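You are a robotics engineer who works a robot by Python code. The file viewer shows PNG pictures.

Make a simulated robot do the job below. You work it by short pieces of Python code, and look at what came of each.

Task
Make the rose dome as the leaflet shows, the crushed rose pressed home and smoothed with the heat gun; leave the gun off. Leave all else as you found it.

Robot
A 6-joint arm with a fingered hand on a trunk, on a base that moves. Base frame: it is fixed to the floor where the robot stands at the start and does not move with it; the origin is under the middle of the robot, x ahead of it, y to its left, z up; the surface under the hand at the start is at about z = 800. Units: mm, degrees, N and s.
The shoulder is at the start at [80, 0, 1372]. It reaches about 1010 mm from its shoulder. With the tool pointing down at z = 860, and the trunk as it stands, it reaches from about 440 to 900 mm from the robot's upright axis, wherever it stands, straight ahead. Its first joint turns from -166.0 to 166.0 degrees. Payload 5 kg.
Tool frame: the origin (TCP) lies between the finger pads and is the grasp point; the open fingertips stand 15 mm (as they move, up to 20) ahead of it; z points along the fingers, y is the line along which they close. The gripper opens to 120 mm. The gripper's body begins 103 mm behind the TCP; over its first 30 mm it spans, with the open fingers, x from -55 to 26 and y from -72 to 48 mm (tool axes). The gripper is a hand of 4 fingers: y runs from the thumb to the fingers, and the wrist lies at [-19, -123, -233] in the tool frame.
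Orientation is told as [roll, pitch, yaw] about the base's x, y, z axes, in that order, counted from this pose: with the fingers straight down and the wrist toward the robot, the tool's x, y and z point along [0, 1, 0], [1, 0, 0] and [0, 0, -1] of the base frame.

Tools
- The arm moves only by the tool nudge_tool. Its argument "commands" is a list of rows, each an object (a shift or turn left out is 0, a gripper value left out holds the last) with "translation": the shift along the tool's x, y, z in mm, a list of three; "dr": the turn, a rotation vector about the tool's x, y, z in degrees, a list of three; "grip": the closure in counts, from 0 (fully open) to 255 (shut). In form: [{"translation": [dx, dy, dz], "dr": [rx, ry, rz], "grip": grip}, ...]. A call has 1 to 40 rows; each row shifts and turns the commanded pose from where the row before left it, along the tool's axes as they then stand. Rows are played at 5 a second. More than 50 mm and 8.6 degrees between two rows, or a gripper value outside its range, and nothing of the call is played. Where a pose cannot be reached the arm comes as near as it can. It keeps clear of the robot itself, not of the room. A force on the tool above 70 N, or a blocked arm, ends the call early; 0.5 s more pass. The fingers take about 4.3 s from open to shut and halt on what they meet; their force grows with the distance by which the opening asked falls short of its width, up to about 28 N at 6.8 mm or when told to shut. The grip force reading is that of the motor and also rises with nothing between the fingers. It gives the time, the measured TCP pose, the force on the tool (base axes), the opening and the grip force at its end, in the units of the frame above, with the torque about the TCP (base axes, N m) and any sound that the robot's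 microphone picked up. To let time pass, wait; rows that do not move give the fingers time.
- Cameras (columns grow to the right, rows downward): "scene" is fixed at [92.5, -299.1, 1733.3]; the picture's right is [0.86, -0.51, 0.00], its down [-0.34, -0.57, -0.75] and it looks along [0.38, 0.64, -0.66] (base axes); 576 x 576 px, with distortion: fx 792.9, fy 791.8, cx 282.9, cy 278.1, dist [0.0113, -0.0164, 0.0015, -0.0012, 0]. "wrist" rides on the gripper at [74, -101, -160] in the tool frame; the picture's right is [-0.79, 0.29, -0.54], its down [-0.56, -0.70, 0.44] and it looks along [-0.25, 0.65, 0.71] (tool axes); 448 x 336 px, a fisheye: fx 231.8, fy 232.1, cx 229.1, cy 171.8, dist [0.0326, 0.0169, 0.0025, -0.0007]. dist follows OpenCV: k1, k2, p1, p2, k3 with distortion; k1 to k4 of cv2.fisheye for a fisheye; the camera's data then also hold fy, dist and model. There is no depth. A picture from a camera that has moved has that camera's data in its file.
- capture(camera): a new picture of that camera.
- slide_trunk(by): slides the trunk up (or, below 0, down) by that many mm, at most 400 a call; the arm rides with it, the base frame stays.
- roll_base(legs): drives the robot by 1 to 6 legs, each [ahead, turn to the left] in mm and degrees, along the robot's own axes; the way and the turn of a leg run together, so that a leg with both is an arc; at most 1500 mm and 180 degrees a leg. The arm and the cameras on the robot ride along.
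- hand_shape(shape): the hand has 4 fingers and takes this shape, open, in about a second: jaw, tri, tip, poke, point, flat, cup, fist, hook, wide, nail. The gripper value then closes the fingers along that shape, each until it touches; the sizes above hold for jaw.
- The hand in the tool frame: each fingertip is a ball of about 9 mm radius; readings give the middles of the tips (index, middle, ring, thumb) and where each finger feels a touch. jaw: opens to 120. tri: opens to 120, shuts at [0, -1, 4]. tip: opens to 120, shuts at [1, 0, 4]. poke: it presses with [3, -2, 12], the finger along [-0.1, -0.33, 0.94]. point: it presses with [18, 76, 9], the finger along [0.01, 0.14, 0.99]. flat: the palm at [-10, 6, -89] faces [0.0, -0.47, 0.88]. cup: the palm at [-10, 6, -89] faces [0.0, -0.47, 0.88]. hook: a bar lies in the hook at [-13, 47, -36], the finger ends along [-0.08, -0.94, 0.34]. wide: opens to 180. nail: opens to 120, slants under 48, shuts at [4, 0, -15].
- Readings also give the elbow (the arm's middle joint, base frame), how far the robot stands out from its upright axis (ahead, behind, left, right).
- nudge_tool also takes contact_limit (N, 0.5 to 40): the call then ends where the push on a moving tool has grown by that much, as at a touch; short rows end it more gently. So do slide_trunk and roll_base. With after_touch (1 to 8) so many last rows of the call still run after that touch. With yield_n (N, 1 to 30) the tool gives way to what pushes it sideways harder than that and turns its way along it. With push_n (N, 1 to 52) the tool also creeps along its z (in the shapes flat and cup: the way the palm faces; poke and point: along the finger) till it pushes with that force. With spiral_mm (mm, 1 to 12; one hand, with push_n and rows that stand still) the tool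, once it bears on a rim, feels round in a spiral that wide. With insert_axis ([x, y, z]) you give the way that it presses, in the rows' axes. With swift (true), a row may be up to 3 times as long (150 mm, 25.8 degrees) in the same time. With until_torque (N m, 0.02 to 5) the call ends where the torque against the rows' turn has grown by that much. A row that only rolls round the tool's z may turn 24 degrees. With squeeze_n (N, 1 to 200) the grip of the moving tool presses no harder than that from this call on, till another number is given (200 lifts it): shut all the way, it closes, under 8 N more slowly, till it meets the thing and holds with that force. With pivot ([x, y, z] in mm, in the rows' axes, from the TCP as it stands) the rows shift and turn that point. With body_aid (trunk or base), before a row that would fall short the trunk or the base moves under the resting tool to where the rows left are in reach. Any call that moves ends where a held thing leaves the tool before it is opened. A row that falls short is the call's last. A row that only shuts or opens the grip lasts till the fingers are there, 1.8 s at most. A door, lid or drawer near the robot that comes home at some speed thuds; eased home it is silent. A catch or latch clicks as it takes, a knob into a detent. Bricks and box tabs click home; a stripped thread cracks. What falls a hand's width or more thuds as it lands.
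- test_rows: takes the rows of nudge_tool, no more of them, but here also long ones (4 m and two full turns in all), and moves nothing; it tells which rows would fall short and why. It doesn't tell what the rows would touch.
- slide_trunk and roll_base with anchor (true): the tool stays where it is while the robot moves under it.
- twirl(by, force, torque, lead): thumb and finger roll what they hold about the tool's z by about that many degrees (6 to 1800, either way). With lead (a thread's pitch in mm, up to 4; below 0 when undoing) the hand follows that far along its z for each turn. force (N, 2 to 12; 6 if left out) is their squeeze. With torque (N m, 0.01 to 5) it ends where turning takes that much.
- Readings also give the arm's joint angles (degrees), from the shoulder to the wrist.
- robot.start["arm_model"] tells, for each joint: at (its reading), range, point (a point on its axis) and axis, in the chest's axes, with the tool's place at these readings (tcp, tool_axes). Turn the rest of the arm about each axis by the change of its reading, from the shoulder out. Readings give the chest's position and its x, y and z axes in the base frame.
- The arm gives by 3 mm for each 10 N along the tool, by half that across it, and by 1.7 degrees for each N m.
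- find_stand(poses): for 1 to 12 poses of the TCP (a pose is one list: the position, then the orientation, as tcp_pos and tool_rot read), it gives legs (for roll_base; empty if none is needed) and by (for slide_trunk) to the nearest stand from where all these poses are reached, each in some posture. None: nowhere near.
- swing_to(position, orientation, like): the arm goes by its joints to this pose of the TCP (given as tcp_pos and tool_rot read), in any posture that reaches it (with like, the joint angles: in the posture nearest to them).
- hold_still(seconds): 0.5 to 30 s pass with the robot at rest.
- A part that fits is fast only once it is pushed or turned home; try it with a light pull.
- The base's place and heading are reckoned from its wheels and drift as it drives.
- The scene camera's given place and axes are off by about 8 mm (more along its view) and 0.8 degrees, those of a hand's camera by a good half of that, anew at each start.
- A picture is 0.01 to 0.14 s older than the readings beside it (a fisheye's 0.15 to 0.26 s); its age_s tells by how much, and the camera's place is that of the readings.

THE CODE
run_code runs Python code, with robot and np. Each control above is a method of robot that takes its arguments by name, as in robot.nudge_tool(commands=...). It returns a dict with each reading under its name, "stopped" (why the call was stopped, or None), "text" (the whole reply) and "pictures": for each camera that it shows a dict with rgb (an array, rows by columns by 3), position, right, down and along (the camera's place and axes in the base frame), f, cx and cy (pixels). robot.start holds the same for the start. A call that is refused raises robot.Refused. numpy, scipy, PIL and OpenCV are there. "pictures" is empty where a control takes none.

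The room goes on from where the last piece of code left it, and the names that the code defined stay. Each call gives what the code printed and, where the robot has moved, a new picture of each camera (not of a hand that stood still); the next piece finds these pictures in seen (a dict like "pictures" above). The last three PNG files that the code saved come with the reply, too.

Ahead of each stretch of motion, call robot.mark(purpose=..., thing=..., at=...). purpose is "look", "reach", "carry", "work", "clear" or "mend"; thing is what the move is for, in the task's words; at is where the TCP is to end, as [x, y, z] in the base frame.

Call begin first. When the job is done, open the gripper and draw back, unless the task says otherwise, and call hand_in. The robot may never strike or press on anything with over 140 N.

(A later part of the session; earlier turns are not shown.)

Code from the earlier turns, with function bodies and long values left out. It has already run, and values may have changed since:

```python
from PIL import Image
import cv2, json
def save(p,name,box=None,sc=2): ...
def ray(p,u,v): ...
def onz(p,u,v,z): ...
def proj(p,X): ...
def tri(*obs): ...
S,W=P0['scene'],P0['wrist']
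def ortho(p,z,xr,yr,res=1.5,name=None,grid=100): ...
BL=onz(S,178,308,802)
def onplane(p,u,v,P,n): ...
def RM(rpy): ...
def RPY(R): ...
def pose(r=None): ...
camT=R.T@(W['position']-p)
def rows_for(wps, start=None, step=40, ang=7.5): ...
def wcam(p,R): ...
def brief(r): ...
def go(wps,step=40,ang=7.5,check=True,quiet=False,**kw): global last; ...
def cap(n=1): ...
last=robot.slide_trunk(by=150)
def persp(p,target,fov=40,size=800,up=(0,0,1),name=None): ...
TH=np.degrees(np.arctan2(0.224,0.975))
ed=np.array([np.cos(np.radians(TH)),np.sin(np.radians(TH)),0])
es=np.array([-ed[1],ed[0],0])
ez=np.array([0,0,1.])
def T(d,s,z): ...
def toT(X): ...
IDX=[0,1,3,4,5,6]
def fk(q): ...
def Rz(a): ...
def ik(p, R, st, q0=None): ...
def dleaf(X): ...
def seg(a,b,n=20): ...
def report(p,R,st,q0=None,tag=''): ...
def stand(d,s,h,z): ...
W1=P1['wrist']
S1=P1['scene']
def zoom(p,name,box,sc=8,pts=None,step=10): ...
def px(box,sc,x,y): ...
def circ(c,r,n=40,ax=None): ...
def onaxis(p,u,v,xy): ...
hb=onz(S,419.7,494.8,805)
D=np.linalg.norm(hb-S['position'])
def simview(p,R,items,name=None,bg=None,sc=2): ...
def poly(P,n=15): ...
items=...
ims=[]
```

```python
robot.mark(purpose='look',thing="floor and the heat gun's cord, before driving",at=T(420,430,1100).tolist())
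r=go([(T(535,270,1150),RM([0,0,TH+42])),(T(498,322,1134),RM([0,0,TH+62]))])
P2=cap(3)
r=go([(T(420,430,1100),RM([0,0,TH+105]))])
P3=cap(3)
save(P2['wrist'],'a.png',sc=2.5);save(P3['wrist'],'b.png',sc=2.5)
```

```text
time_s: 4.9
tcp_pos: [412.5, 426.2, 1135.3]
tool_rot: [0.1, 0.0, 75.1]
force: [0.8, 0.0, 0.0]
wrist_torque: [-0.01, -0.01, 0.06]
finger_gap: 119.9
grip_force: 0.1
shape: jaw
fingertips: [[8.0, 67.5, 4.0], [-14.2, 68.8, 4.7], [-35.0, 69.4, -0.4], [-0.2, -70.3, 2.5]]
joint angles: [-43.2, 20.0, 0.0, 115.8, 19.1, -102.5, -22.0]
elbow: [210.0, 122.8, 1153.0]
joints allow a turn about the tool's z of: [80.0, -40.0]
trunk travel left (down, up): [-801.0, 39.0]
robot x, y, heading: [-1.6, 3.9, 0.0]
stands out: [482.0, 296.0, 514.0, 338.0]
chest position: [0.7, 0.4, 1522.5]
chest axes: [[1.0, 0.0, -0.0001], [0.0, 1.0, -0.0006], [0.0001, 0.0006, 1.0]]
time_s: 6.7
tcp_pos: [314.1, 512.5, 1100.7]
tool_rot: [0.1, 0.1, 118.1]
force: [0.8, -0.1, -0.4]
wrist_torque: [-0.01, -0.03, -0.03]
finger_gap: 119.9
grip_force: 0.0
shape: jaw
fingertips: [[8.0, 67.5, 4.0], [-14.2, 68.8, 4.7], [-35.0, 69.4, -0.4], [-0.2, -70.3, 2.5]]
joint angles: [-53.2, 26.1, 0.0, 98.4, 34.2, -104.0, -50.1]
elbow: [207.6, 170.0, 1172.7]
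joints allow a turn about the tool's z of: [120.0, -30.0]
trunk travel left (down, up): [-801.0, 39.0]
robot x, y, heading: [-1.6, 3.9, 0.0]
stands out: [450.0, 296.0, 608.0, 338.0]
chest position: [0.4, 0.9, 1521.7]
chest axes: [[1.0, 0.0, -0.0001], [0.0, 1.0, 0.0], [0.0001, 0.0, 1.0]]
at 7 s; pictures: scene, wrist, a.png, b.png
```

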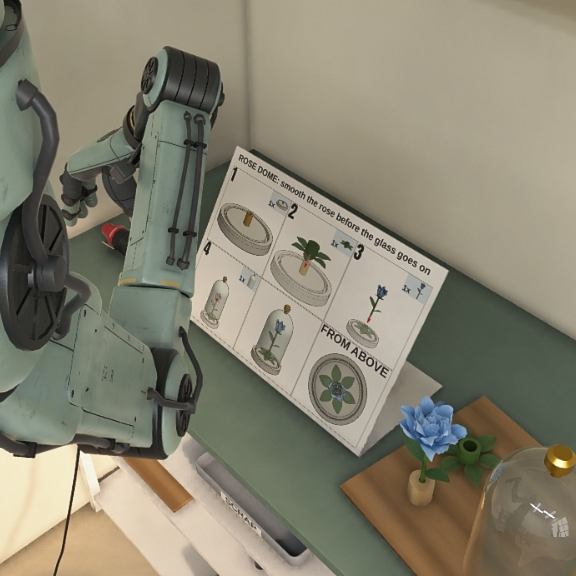

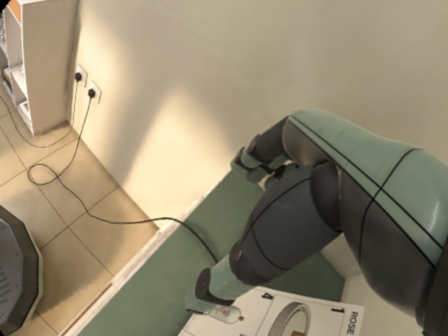

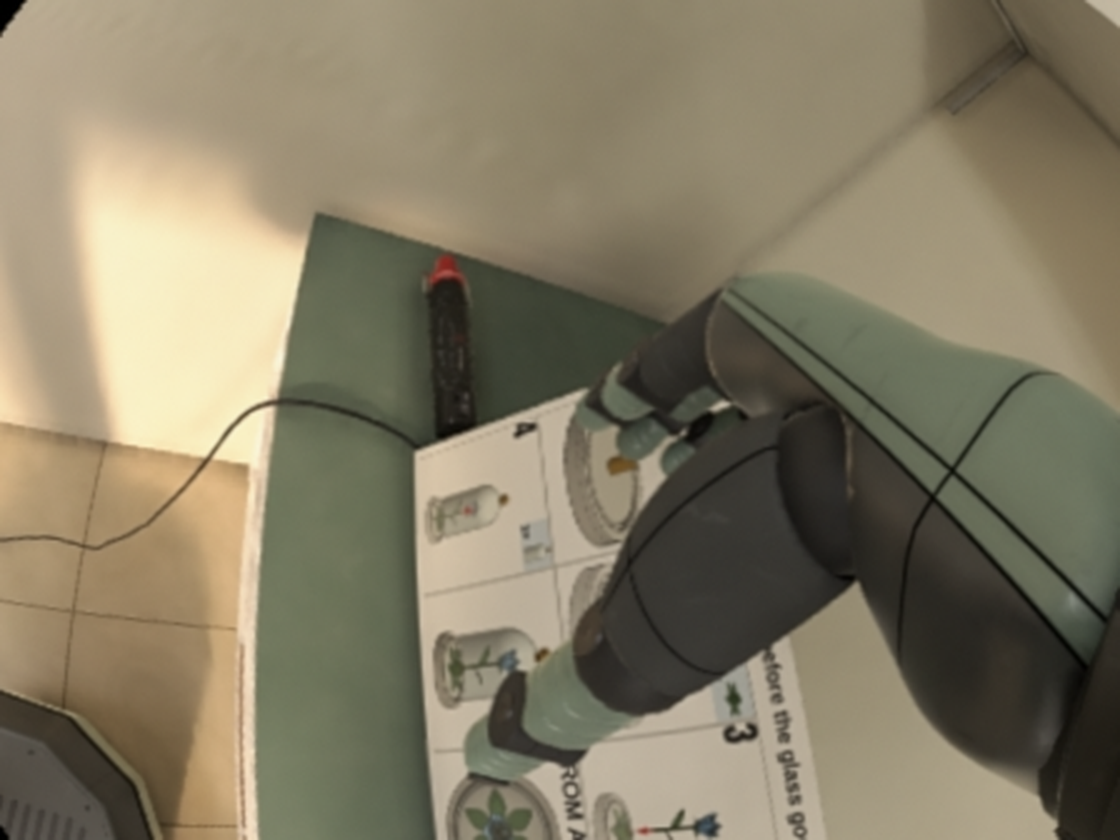

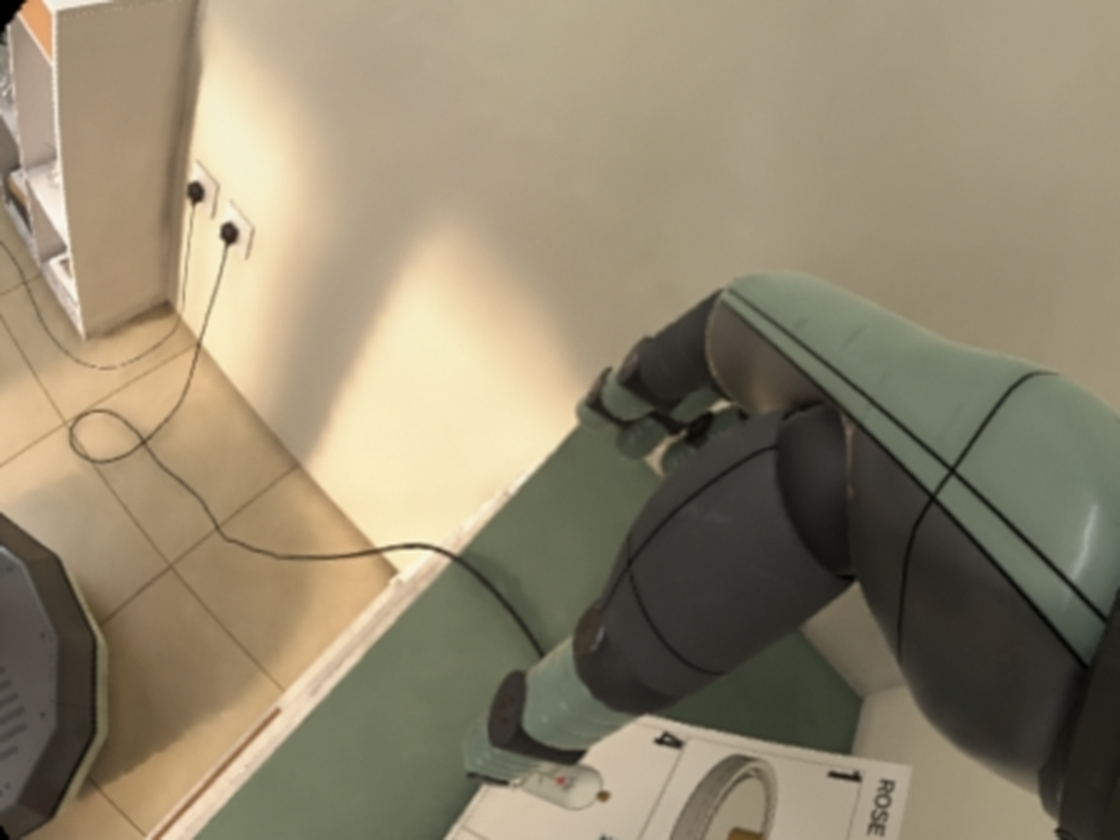

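```python
W2=P2['wrist'];W3=P3['wrist'];S3=P3['scene']
def orthoT(p,z,dr,sr,res=1.5,name=None,grid=100,pts=None):
    xs=np.arange(dr[1],dr[0],-res); ys=np.arange(sr[1],sr[0],-res)
    X,Y=np.meshgrid(xs,ys,indexing='ij')
    P=X.ravel()[:,None]*ed+Y.ravel()[:,None]*es+z*ez
    uv=proj(p,P).reshape(X.shape+(2,)).astype(np.float32)
    if p['model']!='fisheye':
        d=(P-p['position']); c=(d@p['along'])/np.linalg.norm(d,axis=1); uv[(c<0.8).reshape(X.shape)]=-10
    im=cv2.remap(p['rgb'],uv[...,0],uv[...,1],cv2.INTER_CUBIC).copy()
    if grid:
      for x in range(int(np.ceil(dr[0]/grid)*grid),int(dr[1]),grid):
        for y in range(int(np.ceil(sr[0]/grid)*grid),int(sr[1]),grid):
            c=(int((sr[1]-y)/res),int((dr[1]-x)/res)); cv2.circle(im,c,1,(255,0,0),-1)
            cv2.putText(im,f'{x},{y}',(c[0]+2,c[1]-2),0,0.3,(0,120,255),1)
    if pts is not None:
        for q in toT(pts): cv2.circle(im,(int(round((sr[1]-q[1])/res)),int(round((dr[1]-q[0])/res))),1,(255,0,255),-1)
    if name: Image.fromarray(im).save(name)
    return im
orthoT(W3,0,(-900,600),(-200,1000),1.5,'a.png')
print('base corners',tri((W3,40.5,253),(W2,30,286)),tri((W3,39,297),(W2,54,312)))
print('cord kink',tri((W3,89,215),(W2,38,219)))
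orthoT(W3,200,(-400,600),(-400,700),1.2,'b.png',pts=np.vstack([circ((0,0,200),338,80),circ((0,0,200),296,80)]))
for n,o in dict(guntip=((S,106,229),(W2,178.5,105)),).items():print(n,toT(tri(*o)[0]),tri(*o)[1])
print(toT(onz(W2,126.5,85,800)), toT(onplane(W2,410,22,ed*986,ed)))
zoom(W2,'c.png',(150,90,210,190),10)
```

```text
base corners (array([   9.7,  267.9, -137. ]), [0.4, 0.4]) (array([243.4, 259.6, 533.5]), [6.3, 6.3])
cord kink (array([ 72. , 529.1, 383.9]), [4.2, 4.2])
guntip [570.1  741.48 843.6 ] [6.0, 6.0]
[414.01 818.4  800.  ] [ 986.    794.71 1433.37]
at 7 s; pictures: a.png, b.png, c.png
```

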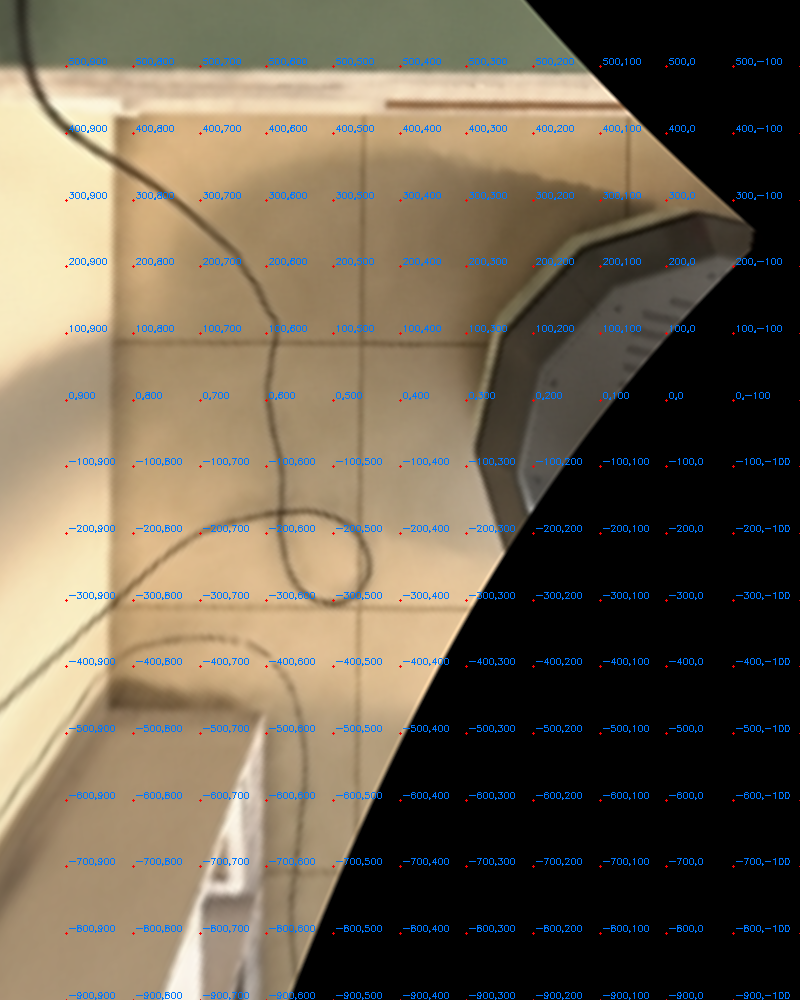

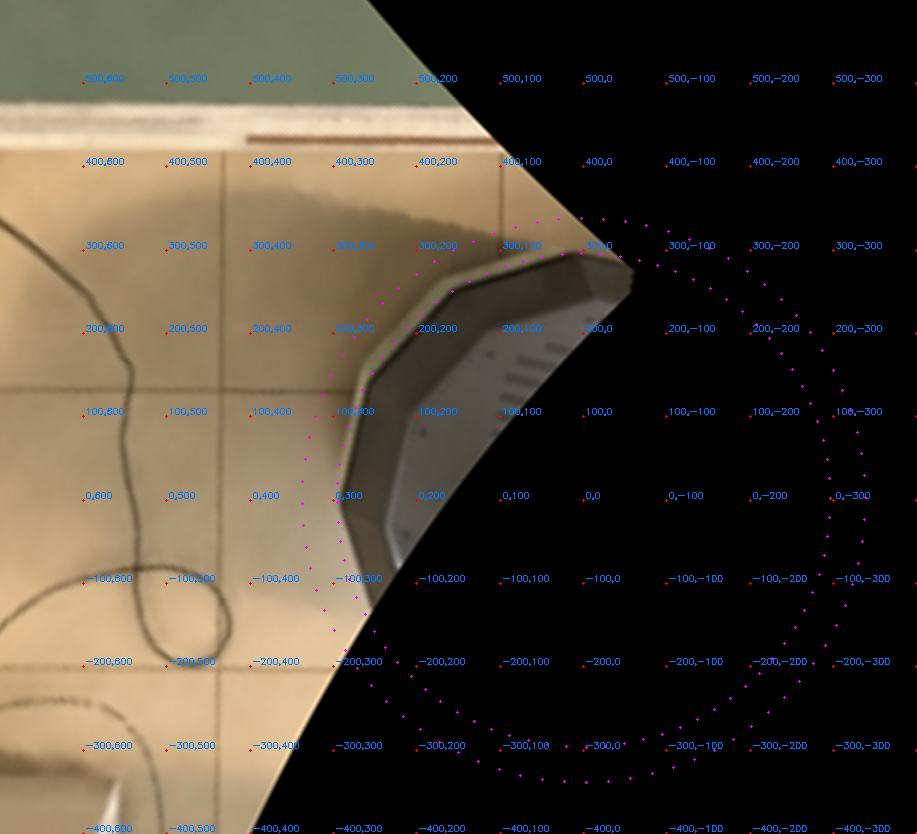

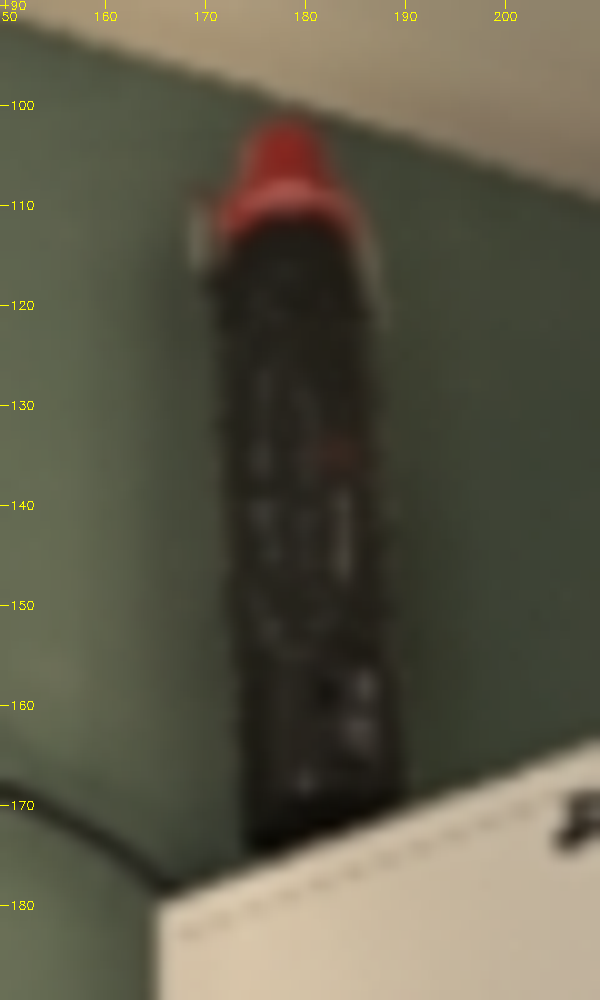

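```python
for p_,uv in[(W1,(425,0)),(W1,(447,42)),(W2,(434,0)),(W2,(447,11))]: print('shelf front',toT(onz(p_,*uv,1435)))
zoom(S3,'a.png',(50,30,250,330),3.5)
def clear(p,R,pts):
    parts=dict(upper=seg(pts[1],pts[2]),fore=seg(pts[2],pts[4]),hand=seg(pts[4],p+R@[-15,-10,-100]),cam=np.array([p+R@camT]))
    out={}
    for n,X in parts.items():
        t=toT(X)
        sh=np.hypot(np.maximum(0,740-t[:,0]),np.maximum(0,1432-t[:,2])).min()
        out[n]=(round(dleaf(X).min()),round(sh),round((815-t[:,1]).min()))
    return out
def RT(roll,pitch,yaw): return RM([roll,pitch,TH+yaw])
print(toT(RT(-20,0,0)@[-19,-123,-233]))
for z in(1300,1370):
  st=stand(85,265,20,z)
  for roll,pit,yaw in[(0,0,-45),(0,0,-60),(-15,0,-20),(-15,0,-35),(-20,0,-20),(-20,0,-30),(-20,-8,-25),(-30,0,-10),(-30,0,-20),(-40,0,0),(-40,0,12)]:
    p=T(875,527,838);R=RT(roll,pit,yaw);q,e,pts=ik(p,R,st)
    c=clear(p,R,pts);print(z,roll,pit,yaw,q[IDX].round(),round(e,1),toT(pts[4]).round(),{k:v[0] for k,v in c.items()})
```

```text
shelf front [ 722.92   37.76 1435.  ]
shelf front [ 724.3   -18.34 1435.  ]
shelf front [ 738.28  580.82 1435.  ]
shelf front [ 741.34  548.67 1435.  ]
[-123.     61.84  225.45]
1300 0 0 -45 [ -7.  52.  43. -35. -83.  72.] 0.0 [ 774.  600. 1071.] {'upper': 220, 'fore': 48, 'hand': 103, 'cam': 207}
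1300 0 0 -60 [ -7.  67.  12. -38. -79.  95.] 1.8 [ 795.  623. 1071.] {'upper': 235, 'fore': 72, 'hand': 130, 'cam': 231}
1300 -15 0 -20 [ -7.  53.  41. -37. -78.  45.] 0.0 [ 774.  608. 1068.] {'upper': 221, 'fore': 54, 'hand': 110, 'cam': 203}
1300 -15 0 -35 [ -8.  67.  12. -40. -75.  67.] 6.0 [ 791.  627. 1070.] {'upper': 236, 'fore': 75, 'hand': 134, 'cam': 233}
1300 -20 0 -20 [ -8.  59.  28. -41. -76.  48.] 0.0 [ 780.  627. 1064.] {'upper': 227, 'fore': 67, 'hand': 129, 'cam': 217}
1300 -20 0 -30 [ -9.  66.  12. -42. -75.  62.] 11.3 [ 787.  634. 1067.] {'upper': 238, 'fore': 79, 'hand': 137, 'cam': 238}
1300 -20 -8 -25 [-11.  57.  27. -49. -77.  58.] 0.0 [ 762.  647. 1044.] {'upper': 232, 'fore': 85, 'hand': 138, 'cam': 229}
1300 -30 0 -10 [-10.  62.  19. -47. -72.  41.] 0.0 [ 771.  646. 1049.] {'upper': 235, 'fore': 85, 'hand': 142, 'cam': 218}
1300 -30 0 -20 [-10.  66.  12. -47. -75.  51.] 18.6 [ 774.  649. 1055.] {'upper': 241, 'fore': 90, 'hand': 145, 'cam': 242}
1300 -40 0 0 [-12.  59.  21. -53. -70.  33.] 0.0 [ 752.  662. 1029.] {'upper': 238, 'fore': 98, 'hand': 152, 'cam': 212}
1300 -40 0 12 [-11.  46.  48. -47. -69.  13.] 0.0 [ 727.  633. 1029.] {'upper': 232, 'fore': 80, 'hand': 119, 'cam': 177}
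1370 0 0 -45 [ -7.  57.  20. -38. -69.  83.] 0.0 [ 774.  600. 1071.] {'upper': 257, 'fore': 61, 'hand': 103, 'cam': 207}
1370 0 0 -60 [ -7.  62.  12. -38. -73.  98.] 20.8 [ 775.  610. 1077.] {'upper': 263, 'fore': 75, 'hand': 110, 'cam': 231}
1370 -15 0 -20 [ -7.  61.  12. -41. -62.  59.] 1.7 [ 772.  607. 1069.] {'upper': 262, 'fore': 69, 'hand': 108, 'cam': 203}
1370 -15 0 -35 [ -8.  62.  12. -41. -69.  71.] 25.1 [ 772.  614. 1076.] {'upper': 264, 'fore': 78, 'hand': 114, 'cam': 233}
1370 -20 0 -20 [ -8.  61.  12. -44. -64.  58.] 13.8 [ 766.  617. 1068.] {'upper': 264, 'fore': 76, 'hand': 113, 'cam': 217}
1370 -20 0 -30 [ -8.  61.  12. -43. -69.  65.] 30.5 [ 767.  620. 1074.] {'upper': 265, 'fore': 81, 'hand': 117, 'cam': 238}
1370 -20 -8 -25 [-10.  59.  12. -52. -66.  70.] 15.9 [ 747.  635. 1050.] {'upper': 268, 'fore': 89, 'hand': 122, 'cam': 229}
1370 -30 0 -10 [-10.  60.  12. -49. -63.  49.] 19.4 [ 752.  632. 1056.] {'upper': 267, 'fore': 87, 'hand': 121, 'cam': 218}
1370 -30 0 -20 [-10.  61.  12. -48. -69.  56.] 38.5 [ 755.  634. 1064.] {'upper': 268, 'fore': 90, 'hand': 124, 'cam': 242}
1370 -40 0 0 [-12.  58.  12. -57. -62.  42.] 20.2 [ 733.  646. 1037.] {'upper': 271, 'fore': 99, 'hand': 131, 'cam': 212}
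1370 -40 0 12 [-11.  50.  28. -53. -59.  27.] 0.0 [ 727.  633. 1029.] {'upper': 266, 'fore': 87, 'hand': 119, 'cam': 177}
at 7 s; pictures: a.png
```

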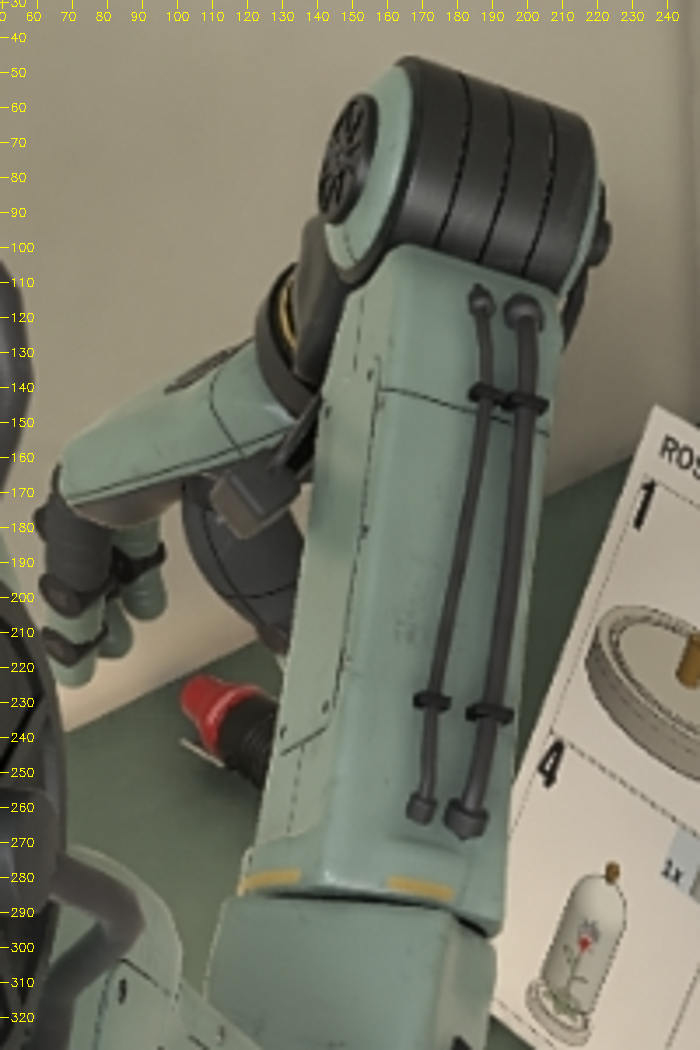

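```python
p=T(470,380,1140);R=RT(0,0,65)
wps=[(p,R)]+[(Rz(-a)@p,Rz(-a)@R) for a in(25,50,75,98)]
print(robot.test_rows(commands=rows_for(wps,step=100,ang=15))['text'])
def rep(tag,pT,rpy,st):
    p=T(*pT);R=RT(*rpy);q,e,pts=ik(p,R,st);c=clear(p,R,pts)
    print(tag,pT,rpy,st[3],'q',q[IDX].round(),'e',round(e,1),'el',toT(pts[2]).round(),'wr',toT(pts[4]).round(),c)
for z in(1300,1400,1500):
    st=stand(92,276,25,z)
    rep('collar pick',(667,-5,824),(-25,0,-10),st)
    rep('collar put',(875,527,838),(-25,0,-12),st)
    rep('rose pick',(570,0,897),(75,0,-130),st)
    rep('rose put',(875,527,912),(75,0,-95),st)
    rep('rose over',(800,400,1180),(75,0,-100),st)
    rep('dome pick',(565,-154,1048),(-55,0,10),st)
    rep('dome over',(875,527,1255),(-55,0,35),st)
    rep('dome put',(875,527,1062),(-55,0,35),st)
    rep('gun',(580,630,828),(0,0,6),st)
    rep('switch',(591,550,860),(0,0,0),st)
```

```text
every row is in reach
fingertips at the last pose, as now bent (base frame): [[482.0, -452.0, 1132.0], [475.0, -473.0, 1131.0], [467.0, -494.0, 1136.0], [349.0, -412.0, 1134.0]]
collar pick (667, -5, 824) (-25, 0, -10) 1300 q [ 53.  14. 105.  -8. -76. -28.] e 0.0 el [282. 246. 913.] wr [ 560.   96. 1043.] {'upper': (301, 589, 505), 'fore': (122, 428, 569), 'hand': (57, 428, 719), 'cam': (42, 517, 670)}
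collar put (875, 527, 838) (-25, 0, -12) 1300 q [ -3.  52.  40. -41. -78.  35.] e 0.0 el [ 470.  472. 1082.] wr [ 771.  632. 1057.] {'upper': (219, 442, 343), 'fore': (72, 371, 183), 'hand': (129, 375, 183), 'cam': (211, 481, 136)}
rose pick (570, 0, 897) (75, 0, -130) 1300 q [ 37.  -9. 113. -71. -70. 151.] e 0.0 el [142. 315. 892.] wr [473. 242. 938.] {'upper': (429, 590, 500), 'fore': (145, 561, 500), 'hand': (110, 561, 573), 'cam': (130, 471, 651)}
rose put (875, 527, 912) (75, 0, -95) 1300 q [-11.  36.  54. -78. -79. 169.] e 0.0 el [382. 469. 993.] wr [656. 670. 953.] {'upper': (250, 546, 346), 'fore': (116, 486, 145), 'hand': (110, 486, 145), 'cam': (133, 408, 176)}
rose over (800, 400, 1180) (75, 0, -100) 1300 q [ -5.  33. 108. -73. -92. 119.] e 0.0 el [385. 439. 981.] wr [ 595.  561. 1221.] {'upper': (242, 549, 376), 'fore': (195, 256, 254), 'hand': (130, 242, 254), 'cam': (232, 150, 292)}
dome pick (565, -154, 1048) (-55, 0, 10) 1300 q [ 76.  21. 127.  12. -85. -75.] e 0.0 el [277. 170. 933.] wr [ 413.    2. 1198.] {'upper': (312, 589, 505), 'fore': (312, 403, 645), 'hand': (254, 371, 813), 'cam': (268, 466, 816)}
dome over (875, 527, 1255) (-55, 0, 35) 1300 q [ -5.  61.  87. -37. -93. -46.] e 0.0 el [ 488.  498. 1136.] wr [ 671.  604. 1405.] {'upper': (230, 389, 317), 'fore': (226, 74, 211), 'hand': (293, 56, 211), 'cam': (244, 153, 204)}
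dome put (875, 527, 1062) (-55, 0, 35) 1300 q [ -5.  42.  88. -38. -78. -35.] e 0.0 el [ 425.  461. 1023.] wr [ 671.  604. 1212.] {'upper': (229, 510, 354), 'fore': (154, 231, 211), 'hand': (135, 231, 211), 'cam': (100, 342, 204)}
gun (580, 630, 828) (0, 0, 6) 1300 q [-19.  10. 114. -22. -93.  31.] e 0.0 el [242. 385. 906.] wr [ 460.  598. 1061.] {'upper': (336, 590, 430), 'fore': (232, 465, 217), 'hand': (111, 465, 201), 'cam': (245, 519, 122)}
switch (591, 550, 860) (0, 0, 0) 1300 q [-11.   8. 123. -21. -99.  27.] e 0.0 el [239. 364. 902.] wr [ 468.  531. 1093.] {'upper': (337, 590, 451), 'fore': (227, 435, 284), 'hand': (65, 435, 280), 'cam': (201, 482, 191)}
collar pick (667, -5, 824) (-25, 0, -10) 1400 q [ 53.  10.  93.  -9. -60. -25.] e 0.0 el [ 261.  258. 1006.] wr [ 560.   96. 1043.] {'upper': (362, 567, 505), 'fore': (122, 428, 557), 'hand': (57, 428, 719), 'cam': (42, 517, 670)}
collar put (875, 527, 838) (-25, 0, -12) 1400 q [ -3.  58.  12. -47. -60.  52.] e 13.5 el [ 488.  480. 1216.] wr [ 758.  622. 1062.] {'upper': (272, 332, 335), 'fore': (83, 312, 193), 'hand': (114, 370, 193), 'cam': (211, 481, 136)}
rose pick (570, 0, 897) (75, 0, -130) 1400 q [ 37.  -9.  96. -78. -66. 168.] e 0.0 el [143. 315. 992.] wr [473. 242. 938.] {'upper': (459, 576, 500), 'fore': (145, 561, 500), 'hand': (110, 561, 573), 'cam': (130, 471, 651)}
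rose put (875, 527, 912) (75, 0, -95) 1400 q [-11.  48.  12.  95.  74.  19.] e 3.6 el [ 431.  504. 1158.] wr [654. 667. 956.] {'upper': (291, 413, 311), 'fore': (130, 410, 148), 'hand': (108, 483, 148), 'cam': (133, 408, 176)}
rose over (800, 400, 1180) (75, 0, -100) 1400 q [ -5.  25. 103. -73. -88. 132.] e 0.0 el [ 341.  413. 1046.] wr [ 595.  561. 1221.] {'upper': (313, 529, 402), 'fore': (202, 256, 254), 'hand': (130, 242, 254), 'cam': (232, 150, 292)}
dome pick (565, -154, 1048) (-55, 0, 10) 1400 q [ 76.  10. 120.  13. -69. -78.] e 0.0 el [ 235.  223. 1007.] wr [ 413.    2. 1198.] {'upper': (385, 572, 505), 'fore': (341, 403, 592), 'hand': (254, 371, 813), 'cam': (268, 466, 816)}
dome over (875, 527, 1255) (-55, 0, 35) 1400 q [ -5.  50.  90. -37. -86. -41.] e 0.0 el [ 457.  479. 1169.] wr [ 671.  604. 1405.] {'upper': (275, 386, 336), 'fore': (261, 74, 211), 'hand': (293, 56, 211), 'cam': (244, 153, 204)}
dome put (875, 527, 1062) (-55, 0, 35) 1400 q [ -5.  35.  82. -40. -68. -27.] e 0.0 el [ 395.  443. 1090.] wr [ 671.  604. 1212.] {'upper': (288, 481, 372), 'fore': (167, 231, 211), 'hand': (135, 231, 211), 'cam': (100, 342, 204)}
gun (580, 630, 828) (0, 0, 6) 1400 q [-19.   5. 102. -22. -77.  37.] e 0.0 el [219. 363. 998.] wr [ 460.  598. 1061.] {'upper': (394, 575, 452), 'fore': (232, 465, 217), 'hand': (111, 465, 201), 'cam': (245, 519, 122)}
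switch (591, 550, 860) (0, 0, 0) 1400 q [-11.   1. 112. -21. -82.  33.] e 0.0 el [203. 338. 994.] wr [ 468.  531. 1093.] {'upper': (406, 576, 477), 'fore': (227, 435, 284), 'hand': (65, 435, 280), 'cam': (201, 482, 191)}
collar pick (667, -5, 824) (-25, 0, -10) 1500 q [ 53.  11.  75. -11. -43. -22.] e 0.0 el [ 264.  256. 1107.] wr [ 560.   96. 1043.] {'upper': (410, 541, 505), 'fore': (122, 428, 559), 'hand': (57, 428, 719), 'cam': (42, 517, 670)}
collar put (875, 527, 838) (-25, 0, -12) 1500 q [ -2.  51.  12. -51. -51.  59.] e 54.8 el [ 468.  464. 1273.] wr [ 721.  593. 1084.] {'upper': (323, 315, 351), 'fore': (77, 290, 222), 'hand': (77, 349, 222), 'cam': (211, 481, 136)}
rose pick (570, 0, 897) (75, 0, -130) 1500 q [37. -4. 74. 94. 63.  7.] e 0.0 el [ 174.  308. 1091.] wr [473. 242. 939.] {'upper': (480, 574, 505), 'fore': (145, 561, 507), 'hand': (110, 561, 573), 'cam': (130, 471, 651)}
rose put (875, 527, 912) (75, 0, -95) 1500 q [-10.  43.  12.  94.  67.  23.] e 53.0 el [ 414.  485. 1228.] wr [ 623.  631. 1000.] {'upper': (341, 385, 330), 'fore': (123, 378, 184), 'hand': (82, 448, 184), 'cam': (133, 408, 176)}
rose over (800, 400, 1180) (75, 0, -100) 1500 q [ -5.  19.  93. -74. -84. 146.] e 0.0 el [ 311.  395. 1128.] wr [ 595.  561. 1221.] {'upper': (380, 511, 420), 'fore': (203, 256, 254), 'hand': (130, 242, 254), 'cam': (232, 150, 292)}
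dome pick (565, -154, 1048) (-55, 0, 10) 1500 q [ 76.   4. 109.  15. -53. -83.] e 0.0 el [ 208.  256. 1097.] wr [ 413.    2. 1198.] {'upper': (454, 565, 505), 'fore': (342, 403, 559), 'hand': (254, 371, 813), 'cam': (268, 466, 816)}
dome over (875, 527, 1255) (-55, 0, 35) 1500 q [ -5.  41.  88. -38. -77. -35.] e 0.0 el [ 422.  459. 1220.] wr [ 671.  604. 1405.] {'upper': (330, 382, 356), 'fore': (300, 74, 211), 'hand': (293, 56, 211), 'cam': (244, 153, 204)}
dome put (875, 527, 1062) (-55, 0, 35) 1500 q [ -5.  32.  71. -45. -58. -16.] e 0.0 el [ 377.  433. 1173.] wr [ 671.  604. 1212.] {'upper': (345, 445, 382), 'fore': (176, 231, 211), 'hand': (135, 231, 211), 'cam': (100, 342, 204)}
gun (580, 630, 828) (0, 0, 6) 1500 q [-19.   5.  86. -25. -62.  45.] e 0.0 el [ 216.  360. 1098.] wr [ 460.  598. 1061.] {'upper': (447, 562, 455), 'fore': (232, 465, 217), 'hand': (111, 465, 201), 'cam': (245, 519, 122)}
switch (591, 550, 860) (0, 0, 0) 1500 q [-11.  -1.  97. -23. -67.  39.] e 0.0 el [ 191.  329. 1092.] wr [ 468.  531. 1093.] {'upper': (465, 570, 486), 'fore': (227, 435, 284), 'hand': (65, 435, 280), 'cam': (201, 482, 191)}
at 7 s; pictures: scene, wrist
```

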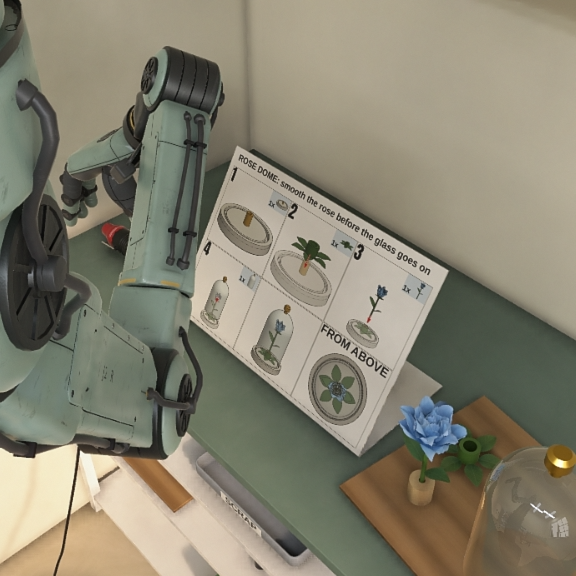

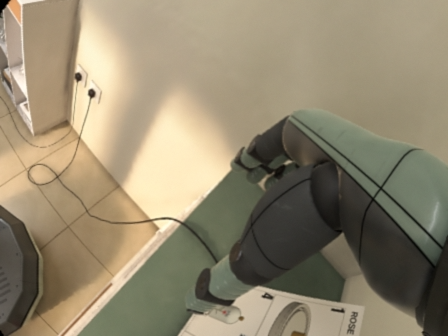

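```python
def asif(pT,rpy,st):
    C=Rz(-st[2]);p=C@(T(*pT)-[st[0],st[1],0]);p[2]+=1521-st[3];return p,C@RT(*rpy)
for h in(15,25,35):
  for z in(1330,1420):
    st=stand(95,285,h,z)
    for tag,seq in dict(collar=[((620,60,1050),(-10,0,-8)),((667,-5,824),(-22,0,-8))],dome=[((620,60,1100),(-20,0,-8)),((565,-154,1048),(-55,0,10))],rose=[((600,200,1050),(0,0,-30)),((570,0,897),(75,0,-130))],gun=[((600,500,1000),(0,0,0)),((580,630,828),(0,0,6))]).items():
        t=robot.test_rows(commands=rows_for([asif(a,b,st) for a,b in seq],step=80,ang=12))['text']
        print(h,z,tag,t.split('\n')[0][:220])
```

```text
15 1330 collar would fall short: row 4, 5, 6, 7, 8, 9, 10, 11, 12, 13, 14, 15 (row 4: joint 5 at its end (1 is at the shoulder); short by 62.0 mm and 10.0 degrees; another posture of the arm reaches the last pose; with body_aid the rob
15 1330 dome would fall short: row 3, 4, 5, 6, 7, 8, 9, 10, 11, 12, 13, 14, 15, 16 (row 3: joint 5 at its end (1 is at the shoulder); short by 51.0 mm and 8.0 degrees; another posture of the arm reaches the last pose; with body_aid t
15 1330 rose would fall short: row 6, 7, 8, 9, 10, 11, 12, 13, 14, 15, 16, 17, 18, 19, 20, 21, 22, 23, 24 (row 6: joint 3, 5 at its end (1 is at the shoulder); short by 26.0 mm and 6.0 degrees; another posture of the arm reaches the 
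15 1330 gun would fall short: row 12 (row 12: joint 5 at its end (1 is at the shoulder); short by 31.0 mm and 9.0 degrees; another posture of the arm reaches the last pose; with body_aid the robot looks for a place from which the ro
15 1420 collar would fall short: row 5, 6, 7, 8, 9, 10, 11, 12 (row 5: joint 3, 5 at its end (1 is at the shoulder); short by 8.0 mm and 1.0 degrees; another posture of the arm reaches the last pose; with body_aid the robot looks for a
15 1420 dome would fall short: row 4, 5, 6, 7, 8, 9, 10, 11, 12, 13, 14, 15, 16 (row 4: joint 5 at its end (1 is at the shoulder); short by 50.0 mm and 8.0 degrees; another posture of the arm reaches the last pose; with body_aid the 
15 1420 rose would fall short: row 7, 8, 9, 10, 11, 12, 13, 14, 15, 16, 17, 18, 19, 20, 21, 22, 23, 24 (row 7: joint 3 at its end (1 is at the shoulder); short by 36.0 mm and 8.0 degrees; another posture of the arm reaches the last p
15 1420 gun every row is in reach
25 1330 collar would fall short: row 4, 5, 6, 7, 8, 9, 10, 11, 12, 13, 14, 15, 16 (row 4: joint 5 at its end (1 is at the shoulder); short by 50.0 mm and 8.0 degrees; another posture of the arm reaches the last pose; with body_aid the 
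25 1330 dome would fall short: row 3, 4, 5, 6, 7, 8, 9, 10, 11, 12, 13, 14, 15, 16, 17 (row 3: joint 5 at its end (1 is at the shoulder); short by 50.0 mm and 8.0 degrees; another posture of the arm reaches the last pose; with body_a
25 1330 rose would fall short: row 6, 7, 8, 9, 10, 11, 12, 13, 14, 15, 16, 17, 18, 19, 20, 21, 22, 23, 24, 25 (row 6: joint 3 at its end (1 is at the shoulder); short by 53.0 mm and 11.0 degrees; another posture of the arm reaches th
25 1330 gun would fall short: row 12 (row 12: joint 5 at its end (1 is at the shoulder); short by 36.0 mm and 9.0 degrees; another posture of the arm reaches the last pose; with body_aid the robot looks for a place from which the ro
25 1420 collar would fall short: row 5, 6, 7, 8, 9, 10, 11, 12, 13, 14, 15, 16 (row 5: joint 3 at its end (1 is at the shoulder); short by 53.0 mm and 9.0 degrees; another posture of the arm reaches the last pose; with body_aid the rob
25 1420 dome would fall short: row 4, 5, 6, 7, 8, 9, 10, 11, 12, 13, 14, 15, 16, 17 (row 4: joint 5 at its end (1 is at the shoulder); short by 61.0 mm and 10.0 degrees; another posture of the arm reaches the last pose; with body_aid
25 1420 rose would fall short: row 6, 7, 8, 9, 10, 11, 12, 13, 14, 15, 16, 17, 18, 19, 20, 21, 22, 23, 24, 25 (row 6: joint 3 at its end (1 is at the shoulder); short by 24.0 mm and 5.0 degrees; another posture of the arm reaches the
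25 1420 gun every row is in reach
35 1330 collar would fall short: row 4, 5, 6, 7, 8, 9, 10, 11, 12, 13, 14, 15, 16, 17 (row 4: joint 3, 5 at its end (1 is at the shoulder); short by 36.0 mm and 6.0 degrees; another posture of the arm reaches the last pose; with body_a
35 1330 dome would fall short: row 3, 4, 5, 6, 7, 8, 9, 10, 11, 12, 13, 14, 15, 16, 17, 18 (row 3: joint 5 at its end (1 is at the shoulder); short by 46.0 mm and 7.0 degrees; another posture of the arm reaches the last pose; with bo
35 1330 rose would fall short: row 2, 3, 4, 5, 6, 7, 8, 9, 10, 11, 12, 13, 14, 15, 16, 17, 18, 19, 20, 21, 22, 23, 24, 25 (row 2: joint 5 at its end (1 is at the shoulder); short by 53.0 mm and 11.0 degrees; another posture of the ar
35 1330 gun would fall short: row 13 (row 13: joint 5 at its end (1 is at the shoulder); short by 34.0 mm and 8.0 degrees; another posture of the arm reaches the last pose; with body_aid the robot looks for a place from which the ro
35 1420 collar would fall short: row 4, 5, 6, 7, 8, 9, 10, 11, 12, 13, 14, 15, 16, 17 (row 4: joint 3 at its end (1 is at the shoulder); short by 5.0 mm and 1.0 degrees; another posture of the arm reaches the last pose; with body_aid t
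35 1420 dome would fall short: row 4, 5, 6, 7, 8, 9, 10, 11, 12, 13, 14, 15, 16, 17, 18 (row 4: joint 5 at its end (1 is at the shoulder); short by 59.0 mm and 10.0 degrees; another posture of the arm reaches the last pose; with body
35 1420 rose would fall short: row 2, 3, 4, 5, 6, 7, 8, 9, 10, 11, 12, 13, 14, 15, 16, 17, 18, 19, 20, 21, 22, 23, 24, 25 (row 2: joint 5 at its end (1 is at the shoulder); short by 48.0 mm and 10.0 degrees; another posture of the ar
35 1420 gun every row is in reach
at 7 s; pictures: scene, wrist
```

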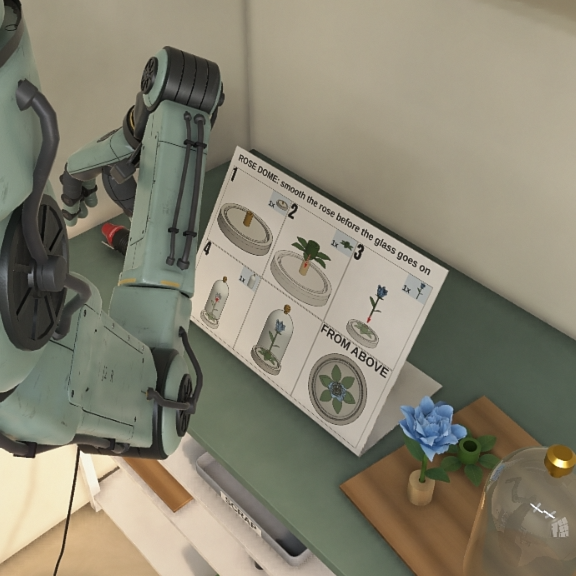

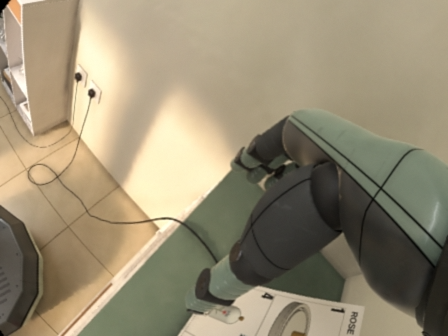

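```python
def curst(r=None):
    r=r or last;c=r['chest position'];a=r['chest axes'][0]
    return [c[0],c[1],np.degrees(np.arctan2(a[1],a[0])),c[2]]
def fkw(q,st):
    a,b,pts=fk(q);C=Rz(st[2]);o=np.array([st[0],st[1],st[3]]);return C@a+o,C@b,pts@C.T+o
def jwps(q1,n=10):
    q0=np.array(last['joint angles']);return [fkw(q0+(q1-q0)*t,curst())[:2] for t in np.linspace(0,1,n+1)[1:]]
for h in(15,25,35):
  for z in(1330,1420):
    st=stand(95,285,h,z)
    for tag,(a,b) in dict(collar=((667,-5,824),(-22,0,-8)),dome=((565,-154,1048),(-55,0,10)),dome2=((565,-154,1048),(-55,0,-25)),rose=((570,0,897),(75,0,-130)),rose2=((570,0,897),(60,0,-135)),gun=((580,630,828),(0,0,6))).items():
        q,e,_=ik(T(*a),RT(*b),st)
        t=robot.test_rows(commands=rows_for(jwps(q),step=300,ang=60))['text']
        print(h,z,tag,q[IDX].round(),t.split('\n')[0][:150])
```

```text
15 1330 collar [ 45.  12. 103.  -3. -73. -30.] every row is in reach
15 1330 dome [ 67.  16. 127.  13. -81. -76.] every row is in reach
15 1330 dome2 [ 49.  21. 118. -33. -84. -43.] every row is in reach
15 1330 rose [ 27. -10. 109. -73. -69. 156.] every row is in reach
15 1330 rose2 [ 27.  -4. 113. -63. -84. 137.] every row is in reach
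15 1330 gun [-30.   8. 111. -22. -89.  34.] every row is in reach
15 1420 collar [ 45.   9.  91.  -3. -58. -29.] every row is in reach
15 1420 dome [ 67.   8. 120.  14. -66. -80.] every row is in reach
15 1420 dome2 [ 49.  14. 112. -35. -72. -35.] every row is in reach
15 1420 rose [ 27.  -9.  93. 100.  65.  -8.] every row is in reach
15 1420 rose2 [ 27.  -5.  99. -65. -77. 151.] every row is in reach
15 1420 gun [-30.   5.  99. -23. -75.  40.] every row is in reach
25 1330 collar [ 57.  13. 101.  -2. -72. -31.] every row is in reach
25 1330 dome [ 77.  18. 124.  13. -80. -76.] every row is in reach
25 1330 dome2 [ 60.  22. 116. -33. -83. -44.] every row is in reach
25 1330 rose [ 39.  -9. 108. -73. -67. 155.] every row is in reach
25 1330 rose2 [ 39.  -3. 112. -62. -83. 136.] every row is in reach
25 1330 gun [-19.   7. 112. -22. -88.  32.] every row is in reach
25 1420 collar [ 57.  11.  89.  -2. -58. -31.] every row is in reach
25 1420 dome [ 77.  10. 117.  15. -66. -80.] every row is in reach
25 1420 dome2 [ 60.  15. 110. -34. -71. -36.] every row is in reach
25 1420 rose [ 39.  -8.  92. 100.  63.  -9.] every row is in reach
25 1420 rose2 [ 39.  -4.  98. -64. -76. 150.] every row is in reach
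25 1420 gun [-19.   4. 100. -22. -74.  38.] every row is in reach
35 1330 collar [ 67.  15.  99.  -1. -72. -32.] every row is in reach
35 1330 dome [ 88.  19. 122.  14. -79. -77.] every row is in reach
35 1330 dome2 [ 71.  24. 114. -32. -82. -43.] every row is in reach
35 1330 rose [ 51.  -8. 107. -72. -65. 155.] every row is in reach
35 1330 rose2 [ 50.  -2. 111. -61. -81. 135.] every row is in reach
35 1330 gun [ -7.   7. 112. -21. -88.  31.] every row is in reach
35 1420 collar [ 67.  12.  87.  -2. -57. -31.] every row is in reach
35 1420 dome [ 88.  11. 115.  15. -65. -81.] every row is in reach
35 1420 dome2 [ 71.  17. 107. -34. -70. -36.] every row is in reach
35 1420 rose [ 51.  -7.  91. 100.  62.  -9.] would fall short: row 7 (row 7: the arm can't take that pose from this posture; short by 145.0 mm and 21.0 degrees; another posture of the arm reaches
35 1420 rose2 [ 50.  -3.  97. -64. -74. 149.] every row is in reach
35 1420 gun [ -7.   3. 101. -21. -74.  36.] every row is in reach
at 7 s; pictures: scene, wrist
```

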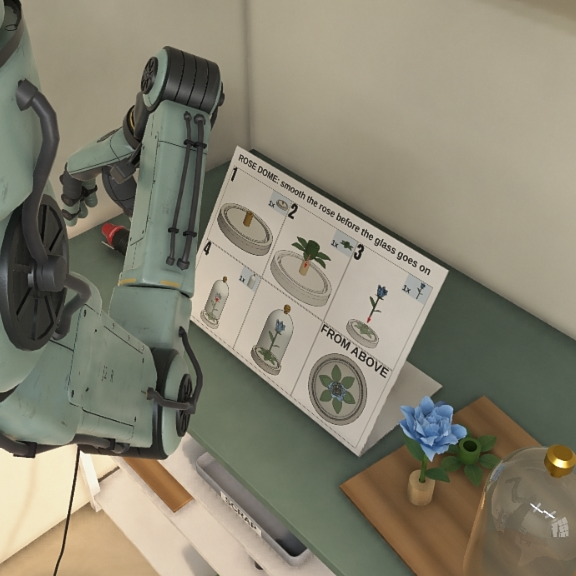

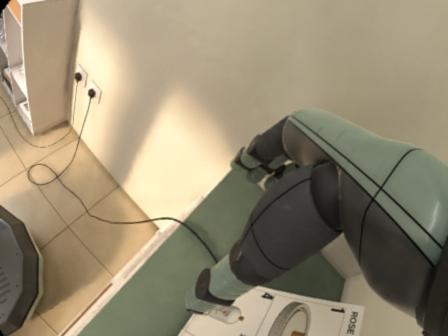

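```python
robot.mark(purpose='reach',thing='leaf collar of the rose dome',at=T(656,60,1140).tolist())
r=go([(T(470,380,1140),RT(0,0,62))],quiet=True)
last=robot.roll_base(legs=[[0,98]],anchor=True);print(last['text'])
P4=cap(2);print(toT(last['tcp_pos']),P4['scene']['position'])
```

```text
time_s: 22.5
tcp_pos: [368.6, 476.6, 1138.7]
tool_rot: [-0.2, 0.0, 75.3]
force: [0.3, 0.6, 0.9]
wrist_torque: [-0.02, 0.01, 0.01]
finger_gap: 119.9
grip_force: 0.0
shape: jaw
fingertips: [[8.0, 67.5, 4.0], [-14.2, 68.8, 4.7], [-35.0, 69.4, -0.4], [-0.2, -70.3, 2.5]]
joint angles: [61.6, 22.2, 0.0, 112.7, 22.4, -103.2, -27.0]
elbow: [139.6, 191.0, 1157.4]
trunk travel left (down, up): [-801.0, 39.0]
robot x, y, heading: [0.1, -1.2, 98.5]
stands out: [502.0, 296.0, 338.0, 511.0]
chest position: [0.5, 0.8, 1521.7]
chest axes: [[-0.1461, 0.9893, 0.0001], [-0.9893, -0.1461, 0.0001], [0.0001, 0.0, 1.0]]
[ 465.96  381.97 1138.7 ] [  92.5 -299.1 1733.3]
at 22 s; pictures: scene, wrist
```

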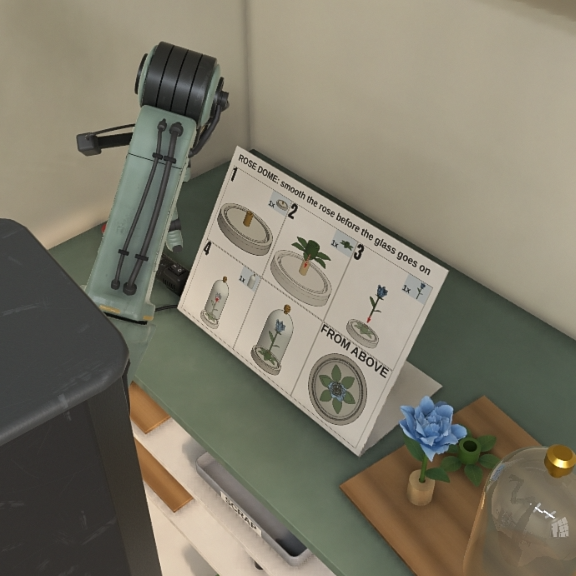

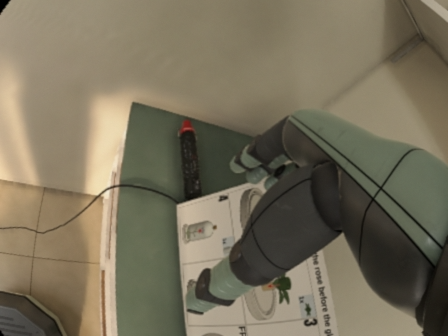

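```python
W4=P4['wrist']
orthoT(W4,100,(-200,600),(-300,900),1.2,'a.png',pts=np.vstack([circ((0,0,200),338,80),circ((0,0,200),296,80)]))
print(toT(onz(W4,132.5,102,800)),toT(onz(W4,177,204,802)),toT(onz(W2,165.5,180,802)),toT(BL))
```

```text
[412.55 814.23 800.  ] [553.05 525.35 802.  ] [551.77 525.69 802.  ] [561.39 515.59 802.  ]
at 22 s; pictures: a.png
```

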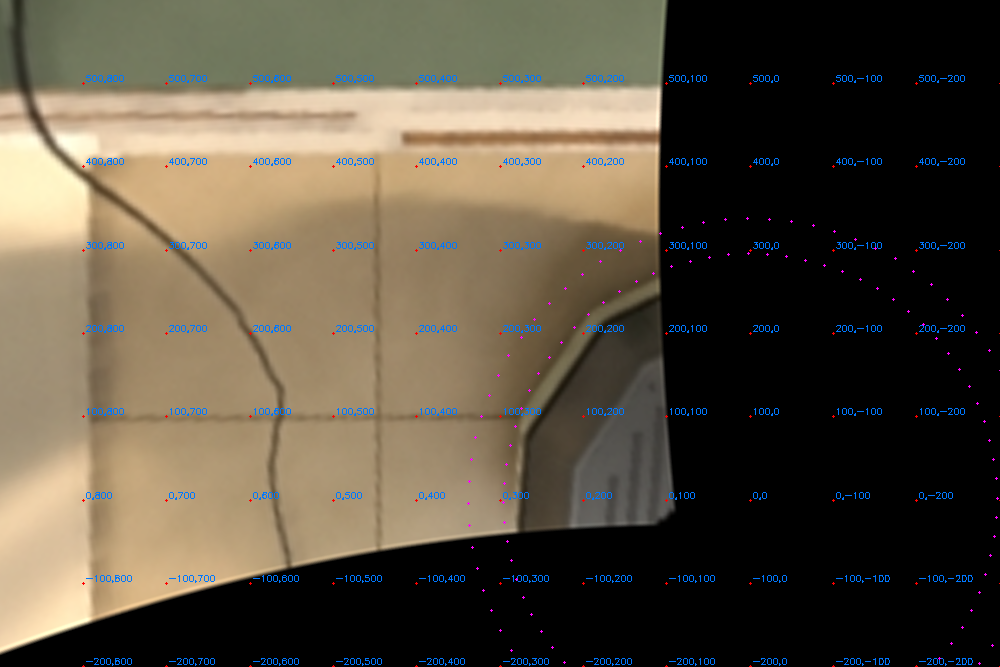

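```python
last=robot.roll_base(legs=[[172,0],[140,-58]]);print(last['text'])
P5=cap(4);print(toT(last['tcp_pos']),toT(last['chest position']))
save(P5['wrist'],'a.png',sc=2.5)
```

```text
time_s: 27.0
tcp_pos: [624.2, 240.4, 1140.0]
tool_rot: [-0.2, -0.1, 17.4]
force: [-0.1, 0.2, -0.4]
wrist_torque: [-0.02, 0.0, 0.0]
finger_gap: 119.9
grip_force: 0.0
shape: jaw
fingertips: [[8.0, 67.5, 4.0], [-14.2, 68.8, 4.7], [-35.0, 69.4, -0.4], [-0.2, -70.3, 2.5]]
joint angles: [61.6, 22.3, 0.0, 112.7, 22.5, -103.3, -27.0]
elbow: [260.0, 280.2, 1160.4]
trunk travel left (down, up): [-801.0, 39.0]
robot x, y, heading: [23.5, 300.9, 40.8]
stands out: [502.0, 296.0, 338.0, 511.0]
chest position: [24.0, 298.9, 1520.8]
chest axes: [[0.7593, 0.6508, -0.0001], [-0.6508, 0.7593, 0.0002], [0.0002, 0.0, 1.0]]
[ 662.18   94.53 1140.  ] [  90.32  285.94 1520.8 ]
at 27 s; pictures: scene, wrist, a.png
```

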